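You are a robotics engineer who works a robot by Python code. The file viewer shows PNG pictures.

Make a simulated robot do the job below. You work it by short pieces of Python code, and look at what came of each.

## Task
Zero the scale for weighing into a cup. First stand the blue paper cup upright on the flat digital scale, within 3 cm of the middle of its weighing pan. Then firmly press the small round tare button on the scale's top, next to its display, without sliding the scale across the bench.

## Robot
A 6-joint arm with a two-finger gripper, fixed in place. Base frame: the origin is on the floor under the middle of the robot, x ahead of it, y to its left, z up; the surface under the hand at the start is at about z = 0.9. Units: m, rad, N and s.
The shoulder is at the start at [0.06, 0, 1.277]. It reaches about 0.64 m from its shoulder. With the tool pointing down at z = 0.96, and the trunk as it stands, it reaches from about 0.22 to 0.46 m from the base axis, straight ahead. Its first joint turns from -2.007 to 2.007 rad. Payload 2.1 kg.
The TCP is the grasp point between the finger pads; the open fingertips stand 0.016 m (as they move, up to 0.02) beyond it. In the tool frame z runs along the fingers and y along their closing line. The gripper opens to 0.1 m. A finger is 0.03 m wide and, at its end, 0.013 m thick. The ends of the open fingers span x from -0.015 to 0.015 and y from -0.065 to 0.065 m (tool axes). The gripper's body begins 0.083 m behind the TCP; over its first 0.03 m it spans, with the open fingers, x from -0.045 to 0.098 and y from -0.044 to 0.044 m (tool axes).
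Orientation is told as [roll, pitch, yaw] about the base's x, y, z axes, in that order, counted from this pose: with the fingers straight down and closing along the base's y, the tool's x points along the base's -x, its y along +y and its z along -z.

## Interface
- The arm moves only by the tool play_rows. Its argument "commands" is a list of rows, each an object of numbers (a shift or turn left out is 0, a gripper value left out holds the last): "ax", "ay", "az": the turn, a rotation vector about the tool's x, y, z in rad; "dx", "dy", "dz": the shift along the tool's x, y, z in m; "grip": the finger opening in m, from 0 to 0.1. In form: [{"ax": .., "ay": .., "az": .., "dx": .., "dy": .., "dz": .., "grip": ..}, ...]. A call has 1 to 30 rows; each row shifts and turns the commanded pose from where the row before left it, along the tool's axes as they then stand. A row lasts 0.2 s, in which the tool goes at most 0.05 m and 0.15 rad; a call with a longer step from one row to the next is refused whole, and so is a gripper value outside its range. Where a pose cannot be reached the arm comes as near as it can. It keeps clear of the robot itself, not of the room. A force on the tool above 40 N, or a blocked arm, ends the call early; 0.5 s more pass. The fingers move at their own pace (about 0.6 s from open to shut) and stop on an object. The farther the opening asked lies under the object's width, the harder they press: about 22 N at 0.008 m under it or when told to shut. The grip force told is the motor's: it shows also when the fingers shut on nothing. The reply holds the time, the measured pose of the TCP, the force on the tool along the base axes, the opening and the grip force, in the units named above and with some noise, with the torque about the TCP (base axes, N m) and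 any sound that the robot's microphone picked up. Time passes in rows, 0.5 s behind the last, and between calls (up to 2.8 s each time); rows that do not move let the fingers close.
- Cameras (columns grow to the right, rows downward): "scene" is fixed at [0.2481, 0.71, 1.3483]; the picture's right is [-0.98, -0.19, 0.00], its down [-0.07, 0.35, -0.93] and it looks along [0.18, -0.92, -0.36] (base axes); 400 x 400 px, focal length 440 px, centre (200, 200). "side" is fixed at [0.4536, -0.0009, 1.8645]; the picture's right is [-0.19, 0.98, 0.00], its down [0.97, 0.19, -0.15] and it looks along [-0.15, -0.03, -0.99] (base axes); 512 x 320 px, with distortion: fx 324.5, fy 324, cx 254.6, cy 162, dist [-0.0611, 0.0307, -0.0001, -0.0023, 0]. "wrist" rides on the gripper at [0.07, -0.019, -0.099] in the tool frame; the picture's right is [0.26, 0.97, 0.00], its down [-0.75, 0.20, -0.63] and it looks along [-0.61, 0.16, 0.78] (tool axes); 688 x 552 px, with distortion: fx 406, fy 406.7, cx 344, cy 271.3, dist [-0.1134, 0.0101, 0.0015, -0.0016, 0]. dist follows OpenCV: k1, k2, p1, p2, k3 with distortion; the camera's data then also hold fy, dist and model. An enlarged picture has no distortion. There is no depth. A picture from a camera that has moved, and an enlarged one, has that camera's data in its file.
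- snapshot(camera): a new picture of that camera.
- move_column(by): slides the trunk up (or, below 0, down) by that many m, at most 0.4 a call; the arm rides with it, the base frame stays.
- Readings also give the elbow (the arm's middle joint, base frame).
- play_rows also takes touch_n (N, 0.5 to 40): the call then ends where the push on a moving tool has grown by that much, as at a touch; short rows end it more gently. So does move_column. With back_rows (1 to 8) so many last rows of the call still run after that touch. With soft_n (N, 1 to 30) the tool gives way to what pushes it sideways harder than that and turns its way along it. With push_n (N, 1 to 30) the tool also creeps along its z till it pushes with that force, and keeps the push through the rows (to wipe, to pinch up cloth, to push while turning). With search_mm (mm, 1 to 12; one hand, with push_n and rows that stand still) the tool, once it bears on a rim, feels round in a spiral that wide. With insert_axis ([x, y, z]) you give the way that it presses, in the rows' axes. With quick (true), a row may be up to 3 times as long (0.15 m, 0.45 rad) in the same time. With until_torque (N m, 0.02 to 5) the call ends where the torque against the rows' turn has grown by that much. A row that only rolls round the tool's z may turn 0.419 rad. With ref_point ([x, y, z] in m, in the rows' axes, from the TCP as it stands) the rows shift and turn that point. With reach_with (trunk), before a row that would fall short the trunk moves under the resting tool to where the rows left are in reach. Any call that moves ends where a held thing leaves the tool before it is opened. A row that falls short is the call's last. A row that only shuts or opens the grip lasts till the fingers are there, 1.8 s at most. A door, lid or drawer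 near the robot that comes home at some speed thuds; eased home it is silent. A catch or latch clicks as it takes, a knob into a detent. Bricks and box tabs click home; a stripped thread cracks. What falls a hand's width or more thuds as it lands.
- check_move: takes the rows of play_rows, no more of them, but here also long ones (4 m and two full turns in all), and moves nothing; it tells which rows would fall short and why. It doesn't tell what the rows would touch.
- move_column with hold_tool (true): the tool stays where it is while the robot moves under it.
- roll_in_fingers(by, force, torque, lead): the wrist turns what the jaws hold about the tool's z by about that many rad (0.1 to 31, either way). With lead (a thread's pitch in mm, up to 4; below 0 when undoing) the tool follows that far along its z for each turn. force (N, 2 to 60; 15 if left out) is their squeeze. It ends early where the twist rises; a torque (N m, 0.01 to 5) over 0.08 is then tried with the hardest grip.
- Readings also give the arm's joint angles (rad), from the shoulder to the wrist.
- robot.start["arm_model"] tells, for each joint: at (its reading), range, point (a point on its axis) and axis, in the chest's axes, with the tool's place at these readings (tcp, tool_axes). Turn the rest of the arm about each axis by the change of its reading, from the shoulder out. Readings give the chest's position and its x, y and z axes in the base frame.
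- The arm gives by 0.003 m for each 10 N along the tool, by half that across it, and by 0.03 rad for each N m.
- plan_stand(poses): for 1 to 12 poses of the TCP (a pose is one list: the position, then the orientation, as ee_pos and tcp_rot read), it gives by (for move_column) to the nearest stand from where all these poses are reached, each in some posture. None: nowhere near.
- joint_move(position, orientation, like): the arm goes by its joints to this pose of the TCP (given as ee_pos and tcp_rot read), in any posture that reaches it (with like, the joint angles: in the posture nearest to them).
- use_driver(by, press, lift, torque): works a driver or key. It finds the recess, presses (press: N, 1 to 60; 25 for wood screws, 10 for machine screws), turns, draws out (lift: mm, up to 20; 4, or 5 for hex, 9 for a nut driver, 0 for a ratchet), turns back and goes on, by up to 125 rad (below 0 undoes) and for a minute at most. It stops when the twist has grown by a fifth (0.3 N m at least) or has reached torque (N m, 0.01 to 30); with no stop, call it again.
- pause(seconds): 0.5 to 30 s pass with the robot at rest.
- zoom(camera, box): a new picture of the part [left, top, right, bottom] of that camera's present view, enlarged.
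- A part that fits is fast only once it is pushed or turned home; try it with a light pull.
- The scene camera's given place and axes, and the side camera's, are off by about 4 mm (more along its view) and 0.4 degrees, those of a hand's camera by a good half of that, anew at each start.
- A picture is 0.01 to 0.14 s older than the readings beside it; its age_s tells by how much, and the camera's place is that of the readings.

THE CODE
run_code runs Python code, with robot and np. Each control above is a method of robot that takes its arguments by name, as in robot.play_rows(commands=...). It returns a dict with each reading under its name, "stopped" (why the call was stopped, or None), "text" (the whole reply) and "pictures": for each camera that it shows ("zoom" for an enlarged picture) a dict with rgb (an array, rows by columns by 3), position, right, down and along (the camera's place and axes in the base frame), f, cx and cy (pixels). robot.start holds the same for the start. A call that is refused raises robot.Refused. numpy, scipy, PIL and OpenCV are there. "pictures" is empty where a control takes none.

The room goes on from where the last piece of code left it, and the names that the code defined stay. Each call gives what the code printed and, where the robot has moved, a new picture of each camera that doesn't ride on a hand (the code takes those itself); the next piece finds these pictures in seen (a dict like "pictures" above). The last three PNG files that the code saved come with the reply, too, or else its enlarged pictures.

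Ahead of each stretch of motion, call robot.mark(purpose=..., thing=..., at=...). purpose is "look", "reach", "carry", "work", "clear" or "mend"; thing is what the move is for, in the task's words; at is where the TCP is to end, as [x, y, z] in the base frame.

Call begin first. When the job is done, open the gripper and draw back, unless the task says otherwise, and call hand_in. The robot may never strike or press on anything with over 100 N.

Request:
begin()

```text
The code runs in /workdir/runs/start0.
t: 0.0
ee_pos: [0.2397, -0.2088, 1.1639]
tcp_rot: [-0.001, 0.002, 0.001]
contact_force: [0.5, -0.2, -1.4]
wrist_torque: [0.04, -0.01, -0.03]
opening: 0.1
finger_force: 0.0
joint angles: [0.862, 0.304, 0.0, 1.892, 0.0, 0.944, -0.862]
elbow: [0.1213, -0.0714, 1.4759]
trunk travel left (down, up): [-0.912, 0.078]
chest position: [0.0008, 0.0003, 1.2773]
chest axes: [[1.0, 0.0, 0.0], [0.0, 1.0, -0.0001], [0.0, 0.0001, 1.0]]
at 0 s; pictures: scene, side
```

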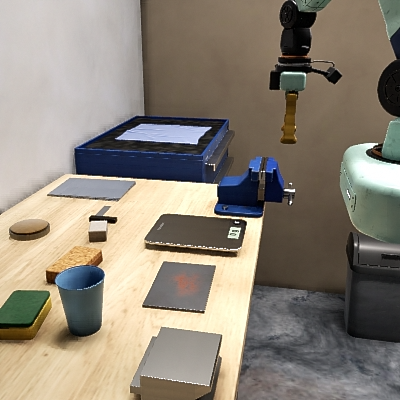

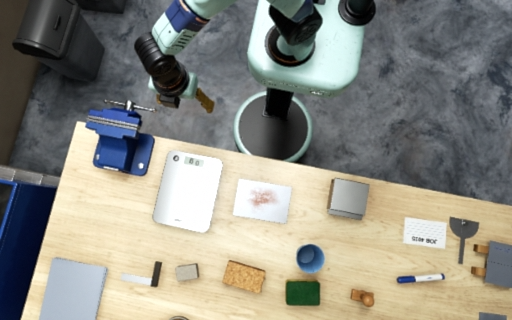

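```python
from PIL import Image
print(robot.start.keys())
print(robot.start['arm_model'])
for k,p in robot.start['pictures'].items():
    print(k,{a:b for a,b in p.items() if a!='rgb'})
def show(p,name):
    Image.fromarray(p['rgb']).save(name)
z1=robot.zoom(camera='side',box=[140,140,240,240])['pictures']['zoom']; show(z1,'z1.png')
z2=robot.zoom(camera='scene',box=[135,180,255,300])['pictures']['zoom']; show(z2,'z2.png')
w=robot.snapshot(camera='wrist')['pictures']['wrist']; show(w,'w.png')
for p in (z1,z2,w): print({a:(b if a!='rgb' else b.shape) for a,b in p.items()})
```

```text
dict_keys(['stopped', 'text', 't', 'ee_pos', 'tcp_rot', 'contact_force', 'wrist_torque', 'opening', 'finger_force', 'joint angles', 'elbow', 'trunk travel left (down, up)', 'chest position', 'chest axes', 'pictures', 'arm_model'])
{'at': [0.86237, 0.30456, 0.0, 1.89194, -0.00017, 0.94492, -0.86272], 'range': [[-1.95477, 1.95477], [-0.31416, 2.70526], [0.0, 0.0], [0.03491, 2.56563], [-2.86234, 2.86234], [-2.00713, 2.00713], [-3.00197, 3.00197]], 'point': [[0.06, -0.0001, -0.1], [0.06, -0.0001, 0.0], [0.0728, -0.015, 0.0625], [0.1212, -0.0715, 0.1994], [0.1667, -0.1246, 0.1859], [0.239, -0.209, 0.1056], [0.239, -0.209, 0.0356]], 'axis': [[0.0, 0.0001, -1.0], [0.7594, 0.6506, 0.0], [0.0, 0.0, 0.0], [0.7594, 0.6506, 0.0], [0.5274, -0.6155, -0.5857], [0.7593, 0.6507, -0.0001], [-0.0001, -0.0001, -1.0]], 'slides': [False, False, False, False, False, False, False], 'tcp': [0.239, -0.209, -0.1144], 'tool_axes': [[-1.0, -0.0004, 0.0001], [-0.0004, 1.0, -0.0001], [-0.0001, -0.0001, -1.0]]}
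scene {'position': array([0.2481, 0.71  , 1.3483]), 'right': array([-0.9814, -0.1918,  0.    ]), 'down': array([-0.0687,  0.3514, -0.9337]), 'along': array([ 0.1791, -0.9164, -0.358 ]), 'f': 439.8, 'cx': 200.0, 'cy': 200.0, 'age_s': 0.112}
wrist {'position': array([ 0.1689, -0.228 ,  1.2611]), 'right': array([-2.579e-01,  9.662e-01,  9.000e-04]), 'down': array([0.7507, 0.1998, 0.6297]), 'along': array([ 0.6083,  0.1631, -0.7768]), 'f': 406.0, 'cx': 344.0, 'cy': 271.3, 'fy': 406.7, 'dist': array([-0.1134,  0.0101,  0.0015, -0.0016,  0.    ]), 'model': 'radial', 'age_s': 0.103}
side {'position': array([ 4.5360e-01, -9.0000e-04,  1.8645e+00]), 'right': array([-0.1913,  0.9815,  0.    ]), 'down': array([ 0.9698,  0.189 , -0.1539]), 'along': array([-0.1511, -0.0294, -0.9881]), 'f': 324.5, 'cx': 254.6, 'cy': 162.0, 'fy': 324.0, 'dist': array([-0.0611,  0.0307, -0.0001, -0.0023,  0.    ]), 'model': 'radial', 'age_s': 0.098}
{'position': array([ 4.5360e-01, -9.0000e-04,  1.8645e+00]), 'right': array([-0.1913,  0.9815,  0.    ]), 'down': array([ 0.9698,  0.189 , -0.1539]), 'along': array([-0.1511, -0.0294, -0.9881]), 'f': 1028.2, 'cx': 461.9, 'cy': 70.1, 'age_s': 0.098, 'rgb': (320, 512, 3)}
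{'position': array([0.2481, 0.71  , 1.3483]), 'right': array([-0.9814, -0.1918,  0.    ]), 'down': array([-0.0687,  0.3514, -0.9337]), 'along': array([ 0.1791, -0.9164, -0.358 ]), 'f': 1466.2, 'cx': 216.7, 'cy': 66.7, 'age_s': 0.112, 'rgb': (400, 400, 3)}
{'position': array([ 0.1689, -0.228 ,  1.2611]), 'right': array([-2.579e-01,  9.662e-01,  9.000e-04]), 'down': array([0.7507, 0.1998, 0.6297]), 'along': array([ 0.6083,  0.1631, -0.7768]), 'f': 406.0, 'cx': 344.0, 'cy': 271.3, 'fy': 406.7, 'dist': array([-0.1134,  0.0101,  0.0015, -0.0016,  0.    ]), 'model': 'radial', 'age_s': 0.103, 'rgb': (552, 688, 3)}
at 0 s; pictures: z1.png, z2.png, w.png
```

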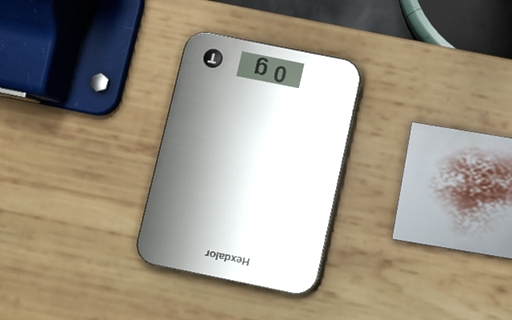

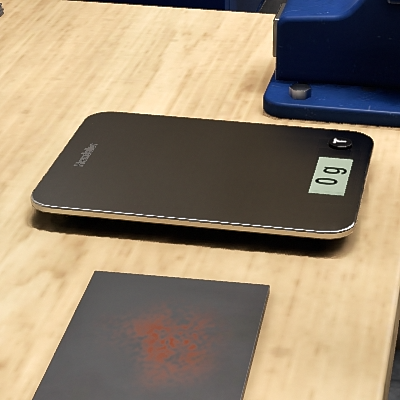

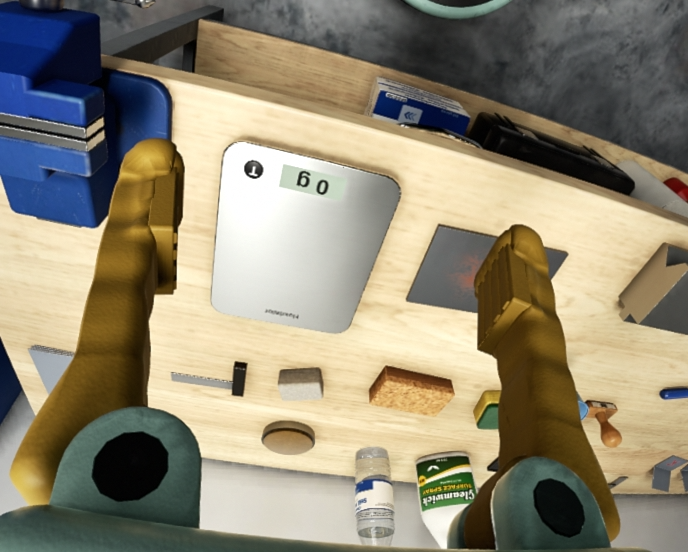

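```python
z3=robot.zoom(camera='side',box=[270,230,355,285])['pictures']['zoom']; show(z3,'z3.png')
z4=robot.zoom(camera='scene',box=[35,255,125,345])['pictures']['zoom']; show(z4,'z4.png')
z5=robot.zoom(camera='wrist',box=[190,120,430,345])['pictures']['zoom']; show(z5,'z5.png')
for p in (z3,z4,z5): print({a:(b if a!='rgb' else b.shape) for a,b in p.items()})
```

```text
{'position': array([ 4.5360e-01, -9.0000e-04,  1.8645e+00]), 'right': array([-0.1913,  0.9815,  0.    ]), 'down': array([ 0.9698,  0.189 , -0.1539]), 'along': array([-0.1511, -0.0294, -0.9881]), 'f': 1829.2, 'cx': -75.5, 'cy': -385.1, 'age_s': 0.098, 'rgb': (320, 512, 3)}
{'position': array([0.2481, 0.71  , 1.3483]), 'right': array([-0.9814, -0.1918,  0.    ]), 'down': array([-0.0687,  0.3514, -0.9337]), 'along': array([ 0.1791, -0.9164, -0.358 ]), 'f': 1954.9, 'cx': 733.3, 'cy': -244.4, 'age_s': 0.112, 'rgb': (400, 400, 3)}
{'position': array([ 0.1689, -0.228 ,  1.2611]), 'right': array([-2.579e-01,  9.662e-01,  9.000e-04]), 'down': array([0.7507, 0.1998, 0.6297]), 'along': array([ 0.6083,  0.1631, -0.7768]), 'f': 961.4, 'cx': 427.9, 'cy': 370.4, 'age_s': 0.103, 'rgb': (548, 688, 3)}
at 0 s; pictures: z3.png, z4.png, z5.png
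```

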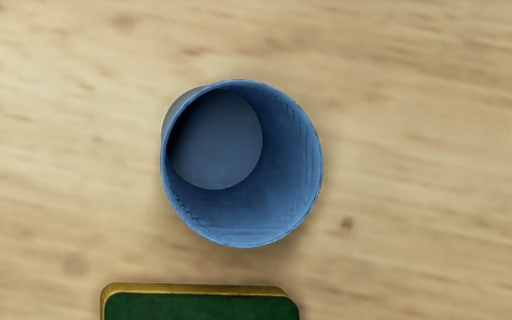

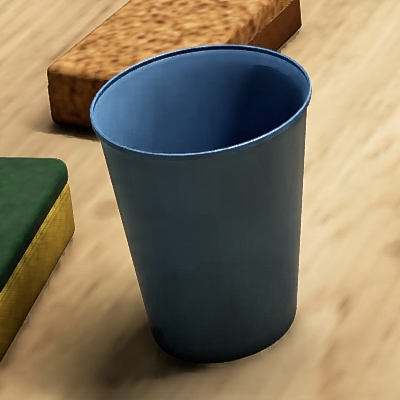

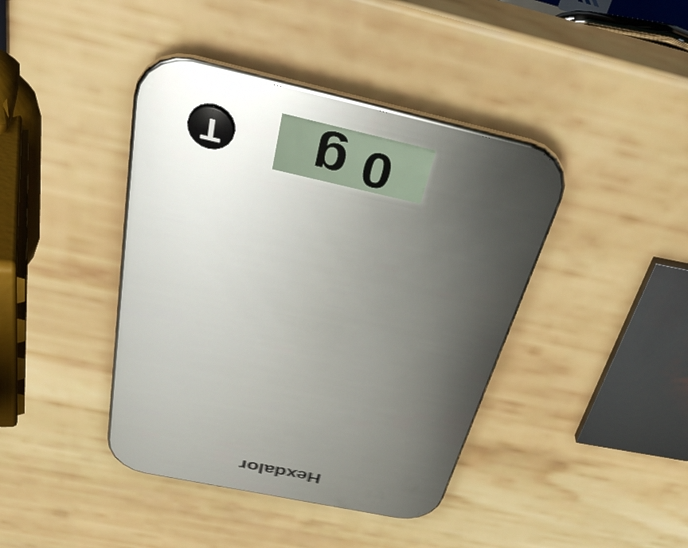

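```python
import cv2
def ray(p,uv):
    u,v=uv
    if 'dist' in p:
        K=np.array([[p['f'],0,p['cx']],[0,p['fy'],p['cy']],[0,0,1]])
        x,y=cv2.undistortPoints(np.array([[[u,v]]],float),K,np.array(p['dist']))[0,0]
    else:
        x,y=(u-p['cx'])/p['f'],(v-p['cy'])/p['f']
    d=p['right']*x+p['down']*y+p['along']
    return np.array(p['position']),d/np.linalg.norm(d)
def tri(*obs):
    A=np.zeros((3,3));b=np.zeros(3);rs=[]
    for p,uv in obs:
        o,d=ray(p,uv);M=np.eye(3)-np.outer(d,d);A+=M;b+=M@o;rs.append((o,M))
    X=np.linalg.solve(A,b)
    return X,[round(float(np.linalg.norm(M@(X-o))),4) for o,M in rs]
def onz(p,uv,z):
    o,d=ray(p,uv);return o+d*(z-o[2])/d[2]
def proj(p,X):
    d=np.array(X)-p['position'];x=d@p['right']/(d@p['along']);y=d@p['down']/(d@p['along'])
    if 'dist' in p:
        k1,k2,p1,p2,k3=p['dist'];r2=x*x+y*y;s=1+k1*r2+k2*r2*r2
        x,y=x*s+2*p1*x*y+p2*(r2+2*x*x),y*s+p1*(r2+2*y*y)+2*p2*x*y
    return np.array([p['cx']+p['f']*x,p['cy']+p.get('fy',p['f'])*y])
np.set_printoptions(precision=4,suppress=True)
pts={'btn':[(213,58.5),(341,141.5),(211.5,126)],
'd1':[(241,52),(353,159),(282,113)],'d2':[(304,63),(345,196),(436,151)],'d3':[(299,88),(309,192),(423,204)],'d4':[(237,76),(319,157),(272,168)],
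'logo':[(227,258),(85,155),(280,471)]}
for k,(a,b,c) in pts.items():
    print(k,tri((z1,a),(z2,b),(z5,c)),tri((z1,a),(z2,b))[0],tri((z2,b),(z5,c))[0])
print('rim',tri((z3,(241.5,163.5)),(z4,(201,101))))
print('bottom',tri((z3,(213,138)),(z4,(224,322))))
for z in (0.9,0.91,0.92,0.93):
    print(z,[onz(z1,u,z) for u in [(187,28),(366,60),(317,298),(133,264)]])
    print(z,[onz(z5,u,z) for u in [(138,47),(575,152),(433,524),(106,469)]])
```

```text
btn (array([ 0.3442, -0.2633,  0.9162]), [0.004, 0.0023, 0.0035]) [ 0.3443 -0.2585  0.9192] [ 0.3459 -0.2671  0.9145]
d1 (array([ 0.3329, -0.2388,  0.9143]), [0.0034, 0.0022, 0.0028]) [ 0.333  -0.2348  0.917 ] [ 0.3344 -0.2418  0.9129]
d2 (array([ 0.3322, -0.1781,  0.9145]), [0.0034, 0.0017, 0.0026]) [ 0.3319 -0.1748  0.9169] [ 0.3337 -0.1806  0.9134]
d3 (array([ 0.3562, -0.1773,  0.9154]), [0.0032, 0.0021, 0.0024]) [ 0.356  -0.174   0.9179] [ 0.3577 -0.1797  0.9143]
d4 (array([ 0.3565, -0.238 ,  0.9142]), [0.0044, 0.0027, 0.0036]) [ 0.3564 -0.2332  0.9173] [ 0.3588 -0.2418  0.9123]
logo (array([ 0.5213, -0.208 ,  0.9152]), [0.0034, 0.0019, 0.0029]) [ 0.5204 -0.2047  0.917 ] [ 0.5239 -0.2107  0.9138]
rim (array([0.5432, 0.1653, 0.9931]), [0.0002, 0.0002])
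bottom (array([0.5431, 0.1665, 0.9015]), [0.0001, 0.0001])
0.9 [array([ 0.3164, -0.2952,  0.9   ]), array([ 0.314, -0.121,  0.9  ]), array([ 0.5393, -0.1196,  0.9   ]), array([ 0.5418, -0.2927,  0.9   ])]
0.9 [array([ 0.3272, -0.2994,  0.9   ]), array([ 0.3253, -0.1237,  0.9   ]), array([ 0.5571, -0.1211,  0.9   ]), array([ 0.56  , -0.2989,  0.9   ])]
0.91 [array([ 0.3178, -0.2921,  0.91  ]), array([ 0.3155, -0.1197,  0.91  ]), array([ 0.5384, -0.1184,  0.91  ]), array([ 0.5409, -0.2897,  0.91  ])]
0.91 [array([ 0.3228, -0.2974,  0.91  ]), array([ 0.321 , -0.1266,  0.91  ]), array([ 0.5463, -0.1241,  0.91  ]), array([ 0.5491, -0.2969,  0.91  ])]
0.92 [array([ 0.3192, -0.2891,  0.92  ]), array([ 0.3169, -0.1185,  0.92  ]), array([ 0.5375, -0.1172,  0.92  ]), array([ 0.5399, -0.2866,  0.92  ])]
0.92 [array([ 0.3184, -0.2954,  0.92  ]), array([ 0.3166, -0.1295,  0.92  ]), array([ 0.5356, -0.127 ,  0.92  ]), array([ 0.5383, -0.295 ,  0.92  ])]
0.93 [array([ 0.3207, -0.286 ,  0.93  ]), array([ 0.3184, -0.1172,  0.93  ]), array([ 0.5366, -0.1159,  0.93  ]), array([ 0.539 , -0.2836,  0.93  ])]
0.93 [array([ 0.3141, -0.2934,  0.93  ]), array([ 0.3123, -0.1324,  0.93  ]), array([ 0.5248, -0.13  ,  0.93  ]), array([ 0.5275, -0.293 ,  0.93  ])]
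at 0 s; pictures: none, as the robot has not moved
```

```python
from scipy.spatial.transform import Rotation as Rot, Slerp
R0=np.diag([-1.,1,-1])
def RM(rpy): return Rot.from_euler('xyz',rpy).as_matrix()@R0
def RPY(R): return Rot.from_matrix(R@R0.T).as_euler('xyz')
yc=np.arctan2(0.16,0.483); ys=np.arctan2(-0.211,0.38); yb=np.arctan2(-0.266,0.285)
print(yc,ys,yb)
for t in (30,35,40,45,50):
    tt=-np.radians(t)
    r=robot.plan_stand(poses=[[0.545,0.16,0.963,0,tt,yc],[0.545,0.16,1.03,0,tt,yc],[0.44,-0.211,0.982,0,tt,ys],[0.345,-0.266,0.932,0,0,ys],[0.345,-0.266,1.03,0,0,ys]])
    print(t,r['text'])
z6=robot.zoom(camera='side',box=[260,165,400,315])['pictures']['zoom']; show(z6,'z6.png')
z7=robot.zoom(camera='scene',box=[110,280,230,400])['pictures']['zoom']; show(z7,'z7.png')
z8=robot.zoom(camera='scene',box=[230,20,360,150])['pictures']['zoom']; show(z8,'z8.png')
```

```text
0.31988604443790897 -0.5068750407089058 -0.7509290623979403
30 by: -0.1
35 by: -0.1
40 by: -0.1
45 by: -0.1
50 by: -0.1
at 0 s; pictures: scene, side, z6.png, z7.png, z8.png
```

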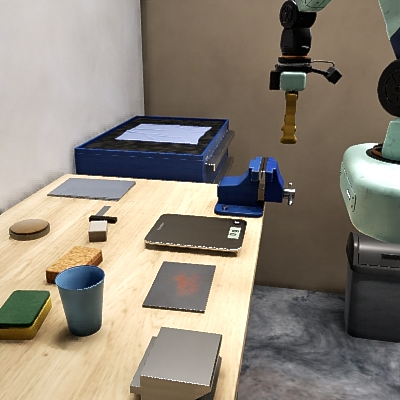

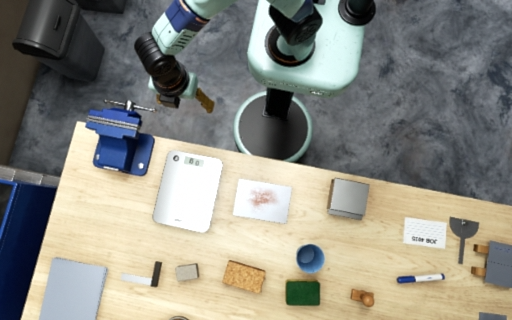

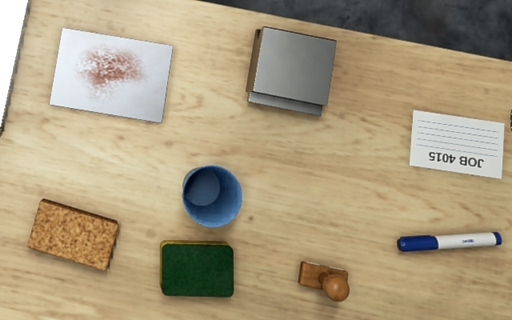

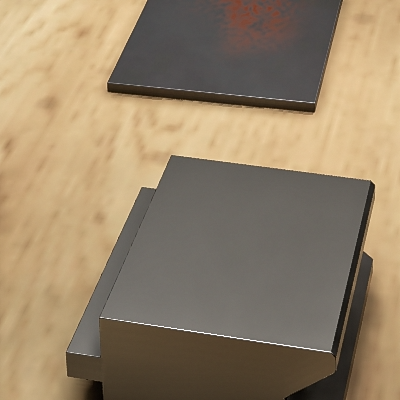

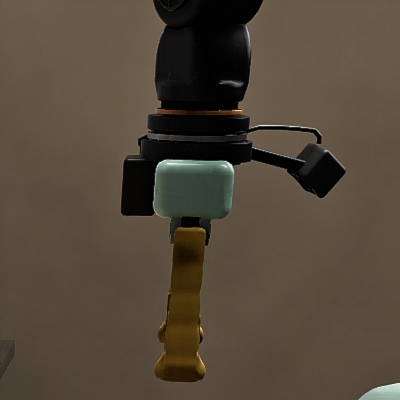

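```python
for a,b in zip([(263,27),(336,39),(328,106),(253,92)],[(374,181),(335,353),(100,318),(171,155)]):
    print('block',tri((z6,a),(z7,b)))
S=robot.start['pictures']
print('vise',tri((S['side'],(137,126)),(S['scene'],(262,172))), tri((w,(104,128)),(S['scene'],(262,172))))
from scipy.optimize import least_squares
rim3=[(160,160),(323,165),(238,79),(245,248)]
rim4=[(90,115),(312,88),(230,45),(170,158)]
def res(q):
    r=[]
    for p,L in ((z3,rim3),(z4,rim4)):
        for uv in L:
            X=onz(p,uv,q[2]); r.append(np.hypot(X[0]-q[0],X[1]-q[1])-q[3])
    return r
s=least_squares(res,[0.543,0.165,0.993,0.038]);print(s.x,s.fun)
def ik(p,tilt,sh):
    # radial plane
    r=np.hypot(p[0]-0.06,p[1])-0.22*np.sin(tilt); z=p[2]+0.22*np.cos(tilt)-sh
    L1=np.linalg.norm([0.0612,-0.0714,0.1994]);L2=np.linalg.norm(np.array([0.239,-0.209,0.1056])-[0.1212,-0.0715,0.1994])
    d=np.hypot(r,z)
    return round(d,3),round(L1+L2,3)
for sh in (1.177,1.15):
  for t in (35,40,45):
    print(sh,t,ik([0.545,0.16,0.963],np.radians(t),sh),ik([0.545,0.16,1.03],np.radians(t),sh),ik([0.44,-0.211,0.98],np.radians(t),sh),ik([0.345,-0.266,0.932],0,sh),ik([0.345,-0.266,1.03],0,sh))
zf=robot.zoom(camera='wrist',box=[440,200,620,380])['pictures']['zoom']; show(zf,'zf.png')
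zg=robot.zoom(camera='scene',box=[255,85,325,155])['pictures']['zoom']; show(zg,'zg.png')
```

```text
block (array([0.3153, 0.2047, 0.9513]), [0.0001, 0.0001])
block (array([0.3138, 0.304 , 0.9529]), [0.0009, 0.0009])
block (array([0.403 , 0.3051, 0.9538]), [0.0007, 0.0007])
block (array([0.404 , 0.2048, 0.9517]), [0.0004, 0.0004])
vise (array([ 0.2933, -0.3548,  1.0204]), [0.0047, 0.0047]) (array([ 0.293 , -0.3546,  1.0164]), [0.0055, 0.0055])
[0.5428 0.1651 0.994  0.0375] [-0.0001  0.0001 -0.0002  0.0004 -0.0005  0.0001  0.      0.0001]
1.177 35 (np.float64(0.386), np.float64(0.424)) (np.float64(0.386), np.float64(0.424)) (np.float64(0.309), np.float64(0.424)) (np.float64(0.391), np.float64(0.424)) (np.float64(0.397), np.float64(0.424))
1.177 40 (np.float64(0.372), np.float64(0.424)) (np.float64(0.37), np.float64(0.424)) (np.float64(0.295), np.float64(0.424)) (np.float64(0.391), np.float64(0.424)) (np.float64(0.397), np.float64(0.424))
1.177 45 (np.float64(0.36), np.float64(0.424)) (np.float64(0.355), np.float64(0.424)) (np.float64(0.282), np.float64(0.424)) (np.float64(0.391), np.float64(0.424)) (np.float64(0.397), np.float64(0.424))
1.15 35 (np.float64(0.385), np.float64(0.424)) (np.float64(0.389), np.float64(0.424)) (np.float64(0.309), np.float64(0.424)) (np.float64(0.39), np.float64(0.424)) (np.float64(0.402), np.float64(0.424))
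1.15 40 (np.float64(0.37), np.float64(0.424)) (np.float64(0.372), np.float64(0.424)) (np.float64(0.293), np.float64(0.424)) (np.float64(0.39), np.float64(0.424)) (np.float64(0.402), np.float64(0.424))
1.15 45 (np.float64(0.357), np.float64(0.424)) (np.float64(0.357), np.float64(0.424)) (np.float64(0.279), np.float64(0.424)) (np.float64(0.39), np.float64(0.424)) (np.float64(0.402), np.float64(0.424))
at 0 s; pictures: zf.png, zg.png
```

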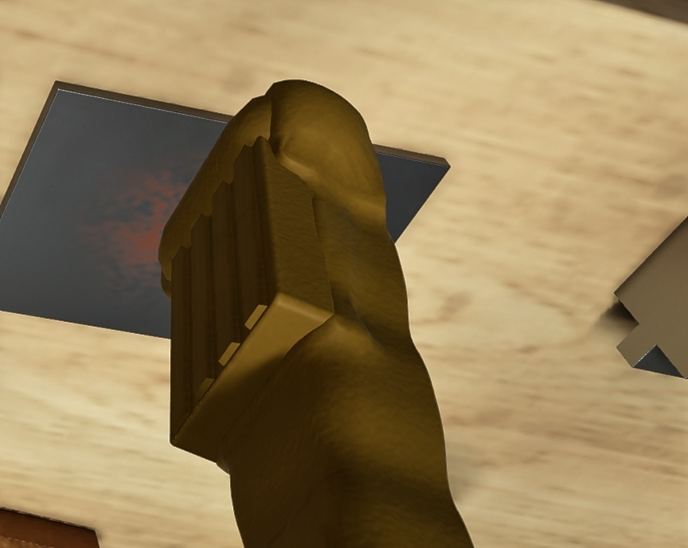

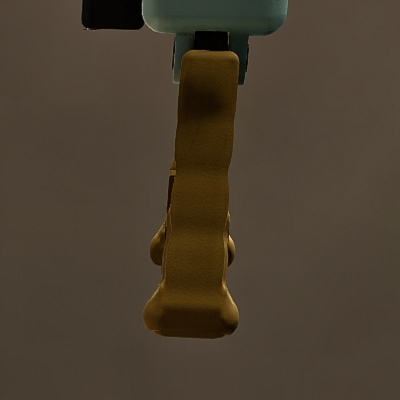

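```python
def rows_from(p0,Ra,poses):
    rows=[];p=np.array(p0,float);R=Ra.copy()
    for q,Q,g in poses:
        d=R.T@(np.array(q)-p);a=Rot.from_matrix(R.T@Q).as_rotvec()
        row=dict(dx=float(d[0]),dy=float(d[1]),dz=float(d[2]),ax=float(a[0]),ay=float(a[1]),az=float(a[2]))
        if g is not None: row['grip']=float(g)
        rows.append(row);p=np.array(q,float);R=Q
    return rows
def ease(n):
    t=(np.arange(n)+0.5)/n
    v=np.minimum(1,np.minimum(t,1-t)/0.25); s=np.cumsum(v); return s/s[-1]
def bez(P,s):
    P=[np.array(p,float) for p in P]
    while len(P)>1: P=[(1-s)*a+s*b for a,b in zip(P[:-1],P[1:])]
    return P[0]
def path(P,e0,e1,n,g=None):
    ss=np.linspace(0,1,400);X=np.array([bez(P,s) for s in ss]);L=np.r_[0,np.cumsum(np.linalg.norm(np.diff(X,axis=0),axis=1))];L/=L[-1]
    return [(bez(P,np.interp(s,L,ss)),RM((1-s)*np.array(e0)+s*np.array(e1)),g) for s in ease(n)]
def mx(rows): return max(np.linalg.norm([r['dx'],r['dy'],r['dz']]) for r in rows),max(np.linalg.norm([r['ax'],r['ay'],r['az']]) for r in rows)
tilt=np.radians(35)
eg=np.array([0,-tilt,yc]);Rg=RM(eg)
G=np.array([0.544,0.16,0.968]);pre=G-0.10*Rg[:,2]
robot.mark(purpose='reach',thing='blue paper cup',at=G.tolist())
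r=robot.move_column(by=-0.1);print(r['text'])
p0=np.array(r['ee_pos']);e0=np.array(r['tcp_rot'])
ps=path([p0,(p0+pre)/2+[0,0.03,0.03],pre],e0,eg,14)
rows=rows_from(p0,RM(e0),ps);print(mx(rows))
c=robot.check_move(commands=rows_from(p0,RM(e0),ps+[(G,Rg,None)]));print(c)
```

```text
t: 1.8
ee_pos: [0.2395, -0.2086, 1.0638]
tcp_rot: [-0.001, 0.002, 0.001]
contact_force: [0.1, -0.5, -0.4]
wrist_torque: [0.0, -0.04, 0.01]
opening: 0.1
finger_force: 0.2
joint angles: [0.862, 0.304, 0.0, 1.892, 0.0, 0.946, -0.862]
elbow: [0.1203, -0.0693, 1.3747]
trunk travel left (down, up): [-0.812, 0.178]
chest position: [0.0013, -0.0008, 1.1787]
chest axes: [[1.0, 0.0, 0.0001], [0.0, 1.0, 0.0], [-0.0001, 0.0, 1.0]]
(np.float64(0.04093662721434112), np.float64(0.06537126674854996))
{'stopped': None, 'text': 'every row is in reach', 'every row is in reach': '', 'pictures': {}}
at 2 s; pictures: scene, side
```

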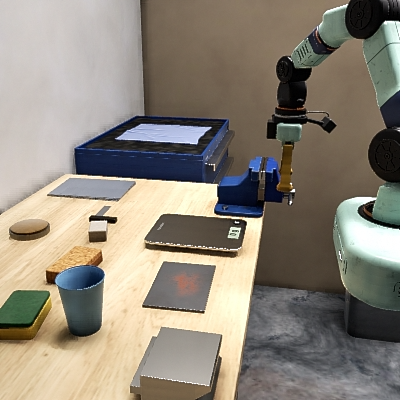

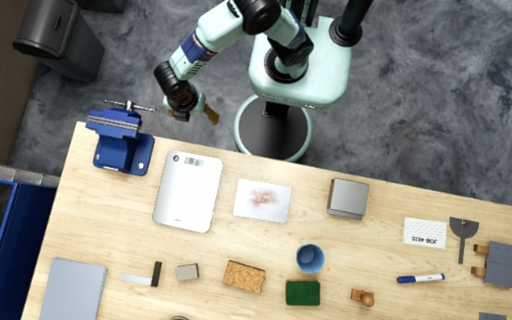

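```python
w1=robot.snapshot(camera='wrist')['pictures']['wrist']
u=proj(w1,[0.345,-0.266,0.918]);print(u)
w1z=robot.zoom(camera='wrist',box=[150,200,450,440])['pictures']['zoom']; show(w1z,'w1z.png')
r=robot.play_rows(commands=rows);print(r['text'])
w2=robot.snapshot(camera='wrist')['pictures']['wrist']; show(w2,'w2.png')
u=proj(w2,[0.543,0.16,0.955]);print(u)
w2z=robot.zoom(camera='wrist',box=[int(u[0]-150),int(u[1]-120),int(u[0]+150),int(u[1]+120)])['pictures']['zoom']; show(w2z,'w2z.png')
```

```text
[230.1004 233.4974]
t: 5.0
ee_pos: [0.4896, 0.1427, 1.0491]
tcp_rot: [-0.005, -0.608, 0.318]
contact_force: [-0.3, -0.1, 0.8]
wrist_torque: [0.02, 0.0, -0.01]
opening: 0.1
finger_force: 0.0
joint angles: [-0.323, 0.628, 0.0, 1.639, -0.019, 0.267, 0.023]
elbow: [0.2018, 0.0496, 1.3386]
joints allow a turn about the tool's z of: [2.967, -2.967]
trunk travel left (down, up): [-0.812, 0.178]
chest position: [0.0015, -0.0005, 1.1787]
chest axes: [[1.0, 0.0, -0.0001], [0.0, 1.0, -0.0003], [0.0001, 0.0003, 1.0]]
[347.5075 114.3136]
Traceback (most recent call last):
  File "code7", line 8, in <module>
    w2z=robot.zoom(camera='wrist',box=[int(u[0]-150),int(u[1]-120),int(u[0]+150),int(u[1]+120)])['pictures']['zoom']; show(w2z,'w2z.png')
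        ~~~~~~~~~~^^^^^^^^^^^^^^^^^^^^^^^^^^^^^^^^^^^^^^^^^^^^^^^^^^^^^^^^^^^^^^^^^^^^^^^^^^^^^^
Refused: -5 is not a number from 0 to 552
at 5 s; pictures: scene, side, w1z.png, w2.png
```

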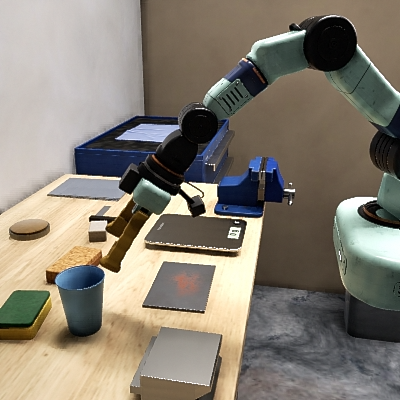

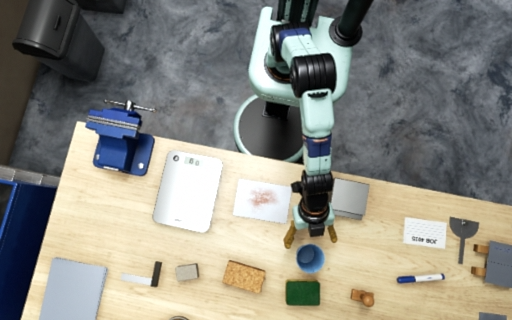

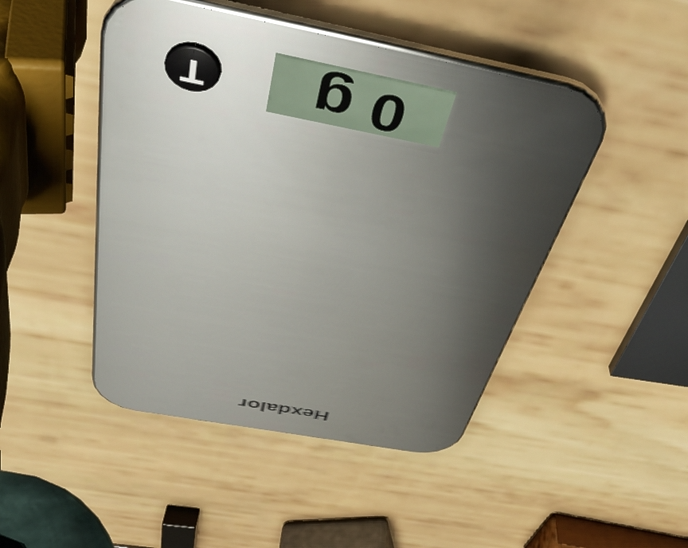

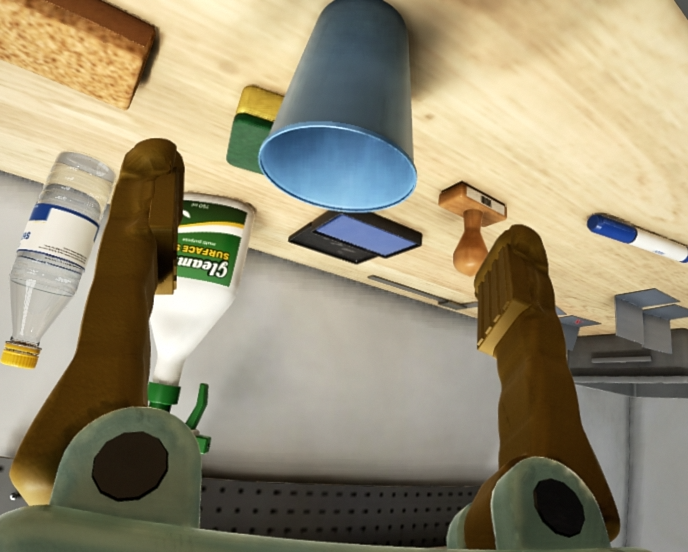

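```python
w2z=robot.zoom(camera='wrist',box=[200,0,490,232])['pictures']['zoom']; show(w2z,'w2z.png')
def circ(c,rad,n=60): return [np.array(c)+rad*np.array([np.cos(a),np.sin(a),0]) for a in np.linspace(0,2*np.pi,n)]
def overlay(p,Xs,name):
    im=p['rgb'].copy()
    for X in Xs:
        u=proj(p,X); cv2.circle(im,(int(round(u[0])),int(round(u[1]))),1,(255,0,0),-1)
    Image.fromarray(im).save(name)
overlay(w2z,circ([0.544,0.16,0.994],0.0375)+circ([0.544,0.16,0.9],0.026),'o.png')
for k,a,b in [('btn',(211.5,126),(193,68)),('d1',(282,113),(276,52)),('d2',(436,151),(456,93)),('d3',(423,204),(441,148)),('d4',(272,168),(266,110)),('logo',(280,471),(284,409))]:
    print(k,tri((z5,a),(w1z,b)))
```

```text
btn (array([ 0.3467, -0.2676,  0.9106]), [0.0003, 0.0003])
d1 (array([ 0.337 , -0.2421,  0.905 ]), [0.0002, 0.0002])
d2 (array([ 0.3362, -0.1798,  0.9069]), [0.0001, 0.0001])
d3 (array([ 0.3603, -0.1788,  0.9077]), [0.0001, 0.0001])
d4 (array([ 0.3609, -0.2421,  0.9063]), [0.0002, 0.0002])
logo (array([ 0.5284, -0.2107,  0.9092]), [0.0002, 0.0002])
at 5 s; pictures: w2z.png, o.png
```

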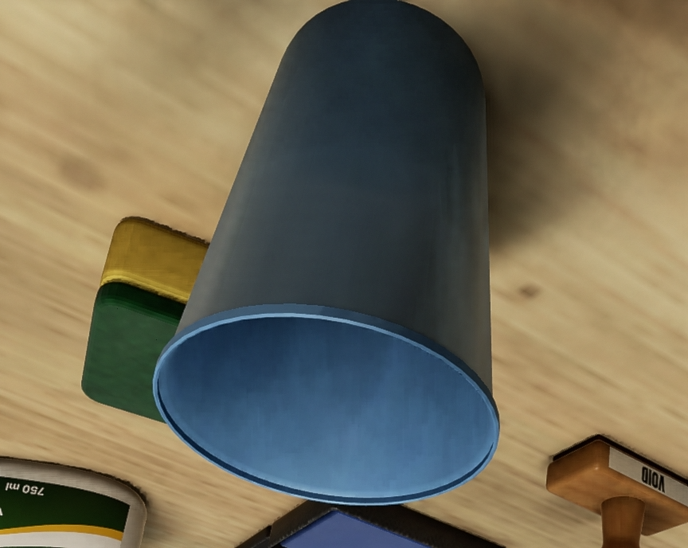

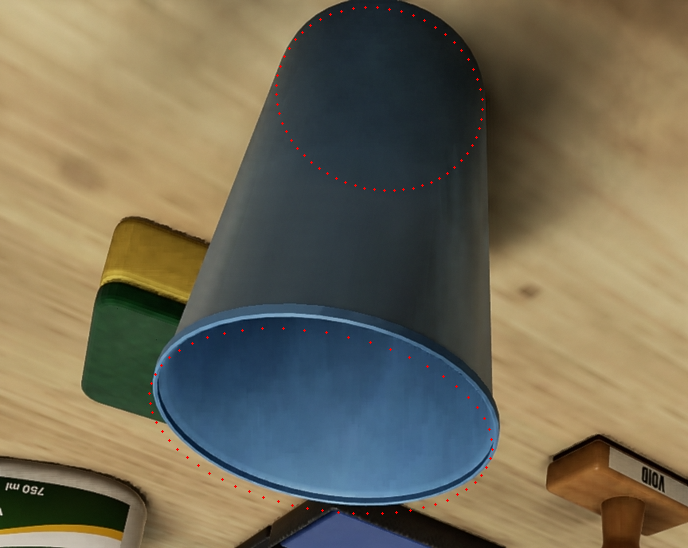

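```python
rimw=[(152,385),(500,428),(385,505),(300,312),(200,328),(400,334),(470,380),(200,455),(280,492),(470,483)]
for rad in (0.037,0.0375,0.038):
    def res(q): return [np.hypot(*(onz(w2z,uv,q[2])[:2]-q[:2]))-rad for uv in rimw]
    s=least_squares(res,[0.543,0.16,0.993]);print(rad,s.x,np.abs(s.fun).max())
base=[(290,43),(320,11),(350,0),(410,3),(450,27),(478,65)]
def res2(q): return [np.hypot(*(onz(w2z,uv,q[2])[:2]-q[:2]))-q[3] for uv in rimw]+[np.hypot(*(onz(w2z,uv,0.9)[:2]-q[:2]))-q[4] for uv in base]
s=least_squares(res2,[0.543,0.16,0.993,0.0375,0.026]);print(s.x,np.abs(s.fun).max())
zl=robot.zoom(camera='wrist',box=[70,125,250,305])['pictures']['zoom']; show(zl,'zl.png')
zr=robot.zoom(camera='wrist',box=[440,200,620,380])['pictures']['zoom']; show(zr,'zr.png')
zs=robot.zoom(camera='scene',box=[45,190,175,320])['pictures']['zoom']
pc=np.array(r['ee_pos']);Rc=RM(r['tcp_rot'])
F=[pc+Rc@np.array([x,y,z]) for x in (-0.015,0,0.015) for y in (-0.05,0.05,-0.063,0.063) for z in (0.016,)]
overlay(zs,F,'zs.png');overlay(zl,F,'zl.png');overlay(zr,F,'zr.png')
```

```text
0.037 [0.5384 0.1583 0.9944] 0.0005688745565742073
0.0375 [0.5405 0.1593 0.9931] 0.0005765620499759566
0.038 [0.5425 0.1602 0.9918] 0.0005842495427351088
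[0.5413 0.1595 0.9926 0.0377 0.0256] 0.00046957102798352024
at 5 s; pictures: zs.png, zl.png, zr.png
```

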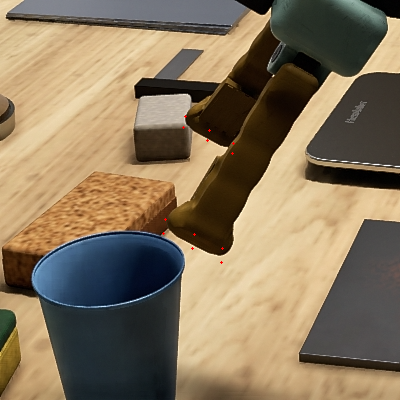

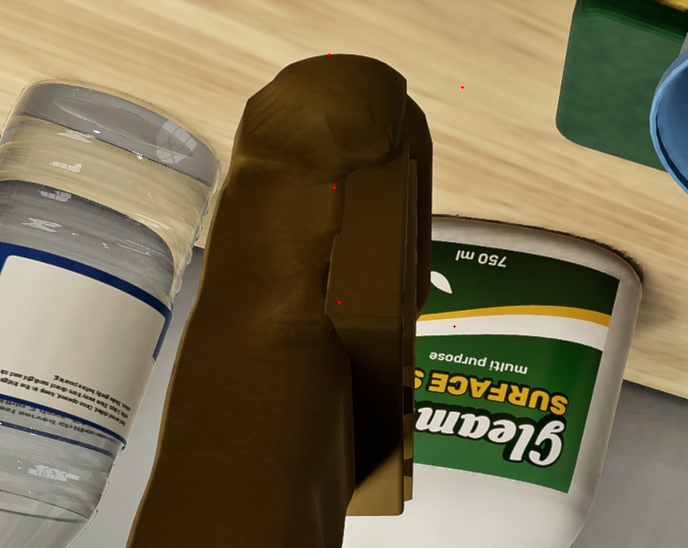

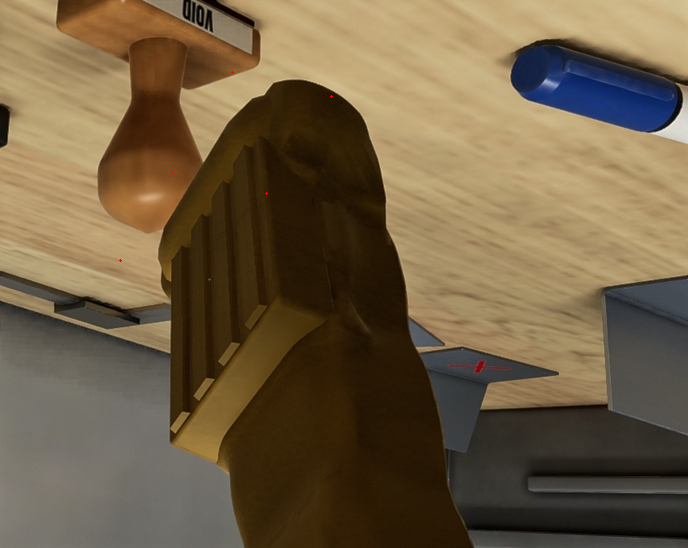

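```python
cup=np.array([0.5415,0.1595])
G=np.array([cup[0]+0.003*np.cos(yc),cup[1]+0.003*np.sin(yc),0.963])
robot.mark(purpose='reach',thing='blue paper cup',at=G.tolist())
p0=np.array(r['ee_pos']);e0=np.array(r['tcp_rot'])
ps=path([p0,G],e0,eg,7)+[(G,Rg,None)]
rows=rows_from(p0,RM(e0),ps)+[{'grip':0.068}]
r=robot.play_rows(commands=rows);print(r['text'])
w3=robot.snapshot(camera='wrist')['pictures']['wrist']; show(w3,'w3.png')
zs=robot.zoom(camera='scene',box=[30,225,160,355])['pictures']['zoom'];show(zs,'zs.png')
```

```text
t: 7.8
ee_pos: [0.5434, 0.1607, 0.9637]
tcp_rot: [0.006, -0.615, 0.325]
contact_force: [-0.2, -0.9, 1.0]
mean force: [0.23, -0.18, 0.28]
wrist_torque: [-0.05, -0.02, 0.01]
opening: 0.0693
finger_force: 2.1
joint angles: [-0.316, 1.1, 0.0, 1.168, 0.04, 0.26, -0.045]
elbow: [0.2565, 0.0662, 1.2514]
joints allow a turn about the tool's z of: [2.967, -2.967]
trunk travel left (down, up): [-0.812, 0.178]
chest position: [0.0013, -0.0007, 1.1787]
chest axes: [[1.0, 0.0, 0.0001], [0.0, 1.0, -0.0001], [-0.0001, 0.0001, 1.0]]
at 8 s; pictures: scene, side, w3.png, zs.png
```

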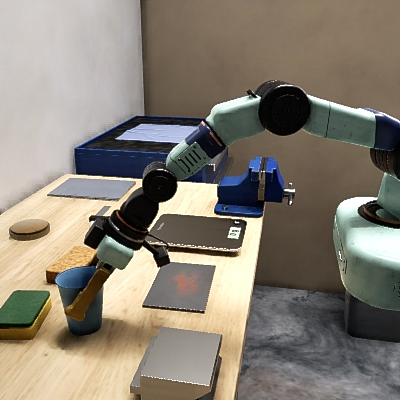

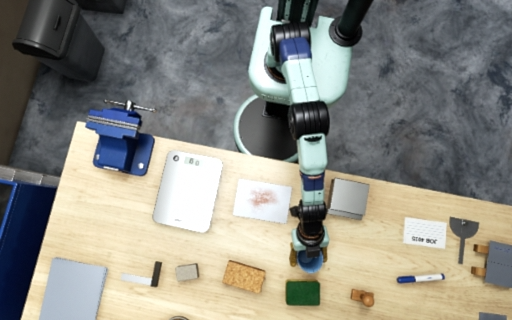

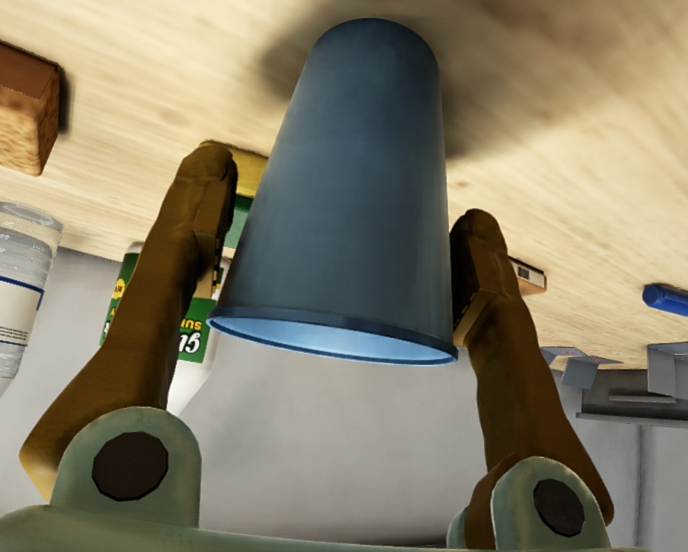

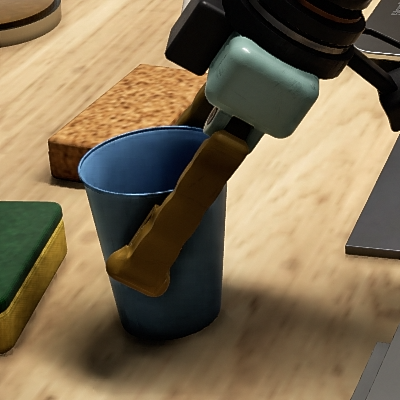

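```python
r=robot.play_rows(commands=[{'grip':0.0648}]);print(r['text'])
w4=robot.snapshot(camera='wrist')['pictures']['wrist']; show(w4,'w4.png')
zs=robot.zoom(camera='scene',box=[30,225,160,355])['pictures']['zoom'];show(zs,'zs.png')
for z in (0.912,0.916,0.92):
    C=np.array([onz(z5,u,z) for u in [(138,47),(575,152),(433,524),(106,469)]]);print(z,C.mean(0),onz(w1z,(193,68),z+0.002))
```

```text
t: 8.5
ee_pos: [0.5434, 0.1607, 0.9638]
tcp_rot: [0.006, -0.615, 0.325]
contact_force: [0.9, -0.7, 0.9]
mean force: [0.05, -0.23, 0.49]
wrist_torque: [-0.01, -0.03, 0.0]
opening: 0.0651
finger_force: 3.7
joint angles: [-0.316, 1.1, 0.0, 1.168, 0.037, 0.26, -0.042]
elbow: [0.2565, 0.0662, 1.2514]
joints allow a turn about the tool's z of: [2.967, -2.967]
trunk travel left (down, up): [-0.812, 0.178]
chest position: [0.0014, -0.0006, 1.1787]
chest axes: [[1.0, 0.0, 0.0], [0.0, 1.0, -0.0001], [0.0, 0.0001, 1.0]]
0.912 [ 0.4333 -0.2114  0.912 ] [ 0.3442 -0.2673  0.914 ]
0.916 [ 0.4303 -0.2115  0.916 ] [ 0.3414 -0.2667  0.918 ]
0.92 [ 0.4272 -0.2117  0.92  ] [ 0.3385 -0.2661  0.922 ]
at 9 s; pictures: scene, side, w4.png, zs.png
```

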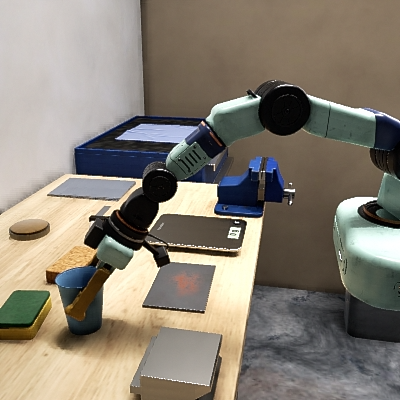

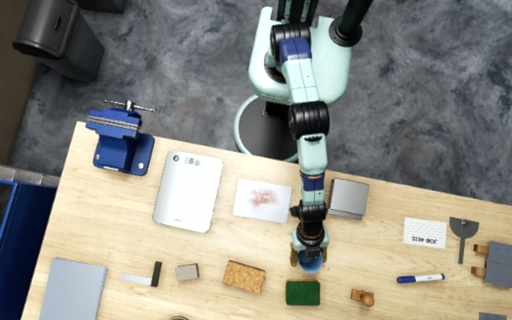

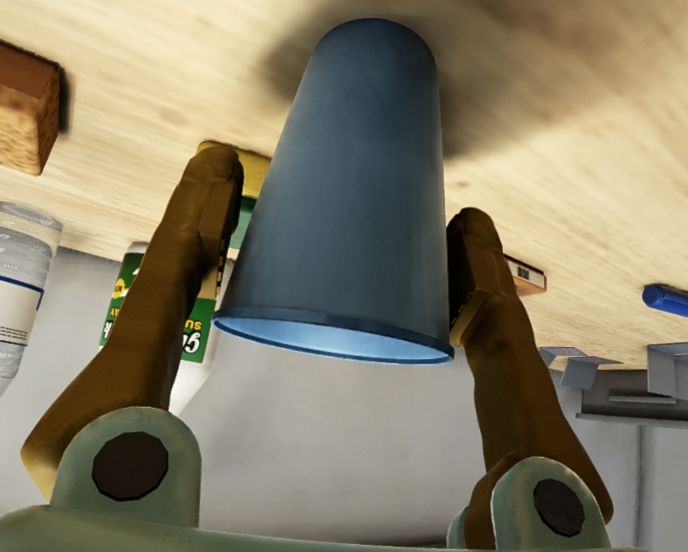

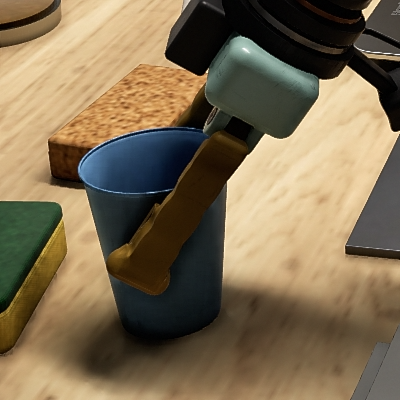

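```python
p0=np.array(r['ee_pos']);e0=np.array(r['tcp_rot']);zg0=p0[2]
es=np.array([e0[0],e0[1],ys])
T=np.array([0.439+0.002*np.cos(ys),-0.211+0.002*np.sin(ys),zg0+0.016])
A=T+[0,0,0.014]
ps=path([p0,p0+[0,0,0.10],p0*0.5+A*0.5+[0,0,0.05],A+[0,0,0.07],A],e0,es,17)
rows=rows_from(p0,RM(e0),ps);print(mx(rows));print(np.array([p[0] for p in ps]))
c=robot.check_move(commands=rows);print(c['text'])
if 'every row' in c['text']:
    robot.mark(purpose='carry',thing='blue paper cup',at=T.tolist())
    r=robot.play_rows(commands=rows);print(r['text'])
    w5=robot.snapshot(camera='wrist')['pictures']['wrist']; show(w5,'w5.png')
    zs=robot.zoom(camera='scene',box=[135,150,255,270])['pictures']['zoom'];show(zs,'zs.png')
    zt=robot.zoom(camera='side',box=[140,140,240,240])['pictures']['zoom'];show(zt,'zt.png')
```

```text
(np.float64(0.03440423138338342), np.float64(0.06516993406475301))
[[ 0.5434  0.1606  0.9678]
 [ 0.5428  0.1586  0.9798]
 [ 0.5403  0.1495  0.9975]
 [ 0.5343  0.1278  1.0145]
 [ 0.5258  0.0967  1.0261]
 [ 0.5168  0.0642  1.0328]
 [ 0.5077  0.0312  1.0368]
 [ 0.4986 -0.0019  1.0391]
 [ 0.4895 -0.035   1.0403]
 [ 0.4804 -0.0682  1.0403]
 [ 0.4712 -0.1013  1.0393]
 [ 0.4621 -0.1344  1.0366]
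 [ 0.4531 -0.1671  1.0312]
 [ 0.446  -0.1929  1.022 ]
 [ 0.4419 -0.2077  1.0091]
 [ 0.4408 -0.2117  0.9978]
 [ 0.4407 -0.212   0.9938]]
every row is in reach
t: 12.2
ee_pos: [0.4413, -0.2112, 0.9945]
tcp_rot: [0.006, -0.612, -0.512]
contact_force: [-0.2, 0.6, -0.3]
wrist_torque: [0.02, -0.01, 0.06]
opening: 0.0651
finger_force: 2.5
joint angles: [0.508, 0.728, 0.0, 1.794, 0.412, 0.007, -0.408]
elbow: [0.2086, -0.0815, 1.3222]
joints allow a turn about the tool's z of: [5.76, -2.967]
trunk travel left (down, up): [-0.812, 0.178]
chest position: [0.0016, -0.0009, 1.1787]
chest axes: [[1.0, 0.0, -0.0002], [0.0, 1.0, 0.0001], [0.0002, -0.0001, 1.0]]
at 12 s; pictures: scene, side, w5.png, zs.png, zt.png
```

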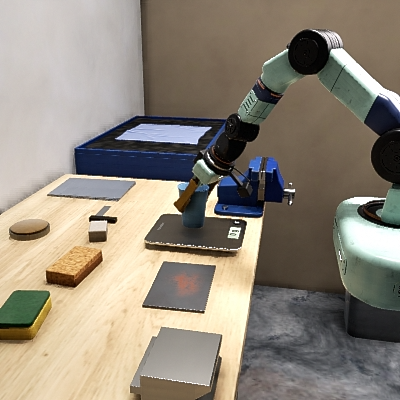

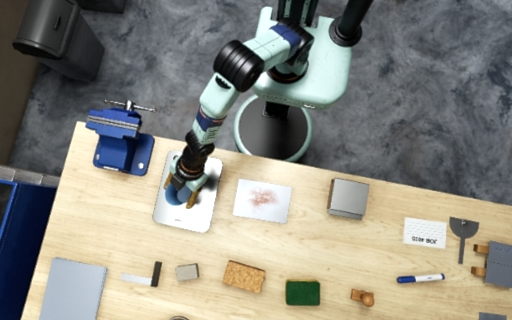

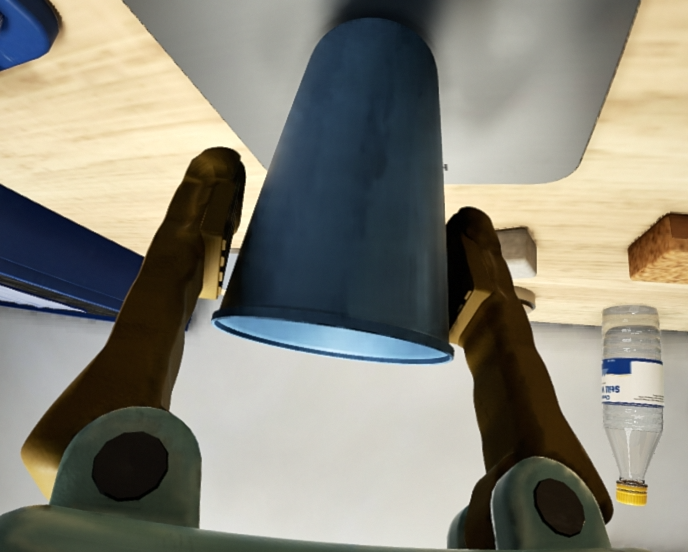

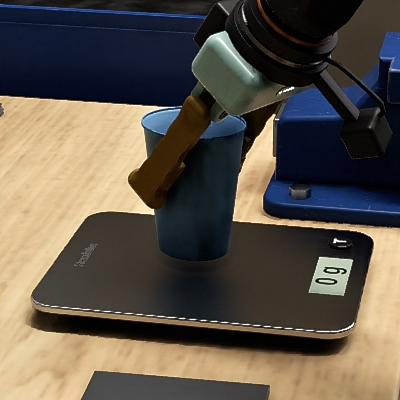

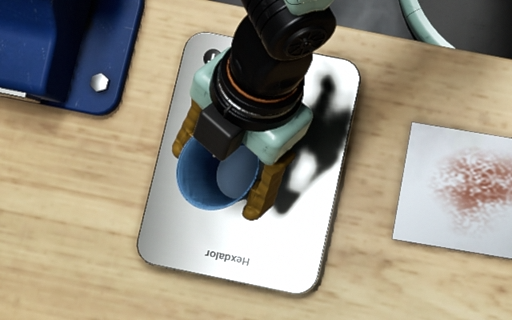

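```python
for z in (0.908,0.912,0.916,0.92):
    print(z,'far',onz(w5,(480,184),z)[0].round(4),onz(z5,(300,502),z)[0].round(4),onz(w1z,(300,437),z)[0].round(4),
      'yhi',onz(w5,(611,80),z)[1].round(4),onz(z5,(502,340),z)[1].round(4),'ylo',onz(w5,(190,80),z)[1].round(4),onz(z5,(121,270),z)[1].round(4))
# bench height from the knot / plate corners
print(tri((z3,(346,224)),(w2z,(527,291))))
print('plate',tri((z1,(394,239)),(z2,(95,271))),tri((z1,(394,239)),(z2,(95,271)),(z5,(577,441)),(w1z,(611,375))))
```

```text
0.908 far 0.5498 0.5499 0.5507 yhi -0.1244 -0.1255 ylo -0.3031 -0.2976
0.912 far 0.5429 0.5456 0.5447 yhi -0.126 -0.1267 ylo -0.299 -0.2968
0.916 far 0.536 0.5413 0.5386 yhi -0.1275 -0.1278 ylo -0.2949 -0.296
0.92 far 0.529 0.537 0.5326 yhi -0.1291 -0.129 ylo -0.2908 -0.2953
(array([0.574 , 0.2393, 0.8945]), [0.0024, 0.0024])
plate (array([ 0.4742, -0.0603,  0.9069]), [0.0009, 0.0009]) (array([ 0.4753, -0.0651,  0.9018]), [0.0046, 0.0024, 0.0017, 0.0023])
at 12 s; pictures: none, as the robot has not moved
```

```python
p0=np.array(r['ee_pos']);Rc=RM(r['tcp_rot'])
dz=np.cumsum([0.004,0.004,0.003,0.002,0.0015,0.0015,0.0015,0.0015,0.0015])
rows=rows_from(p0,Rc,[(p0-[0,0,d],Rc,None) for d in dz])
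r=robot.play_rows(commands=rows,touch_n=1.5);print(r['text'])
w6=robot.snapshot(camera='wrist')['pictures']['wrist']; show(w6,'w6.png')
zs=robot.zoom(camera='scene',box=[160,170,250,260])['pictures']['zoom'];show(zs,'zs.png')
```

```text
t: 15.8
ee_pos: [0.4416, -0.2119, 0.9815]
tcp_rot: [0.008, -0.615, -0.53]
contact_force: [-0.3, 0.2, -0.8]
wrist_torque: [-0.02, -0.01, -0.03]
opening: 0.0651
finger_force: 1.9
joint angles: [0.504, 0.768, 0.0, 1.791, 0.199, -0.033, -0.178]
elbow: [0.213, -0.0847, 1.3128]
joints allow a turn about the tool's z of: [3.316, -3.665]
trunk travel left (down, up): [-0.813, 0.177]
chest position: [0.0015, -0.0008, 1.1786]
chest axes: [[1.0, 0.0, -0.0001], [0.0, 1.0, 0.0], [0.0001, 0.0, 1.0]]
stopped in row 5: the force on the tool changed by as much as was asked; the commanded pose now lies on the row's line, as far along as the tool got
at 16 s; pictures: scene, side, w6.png, zs.png
```

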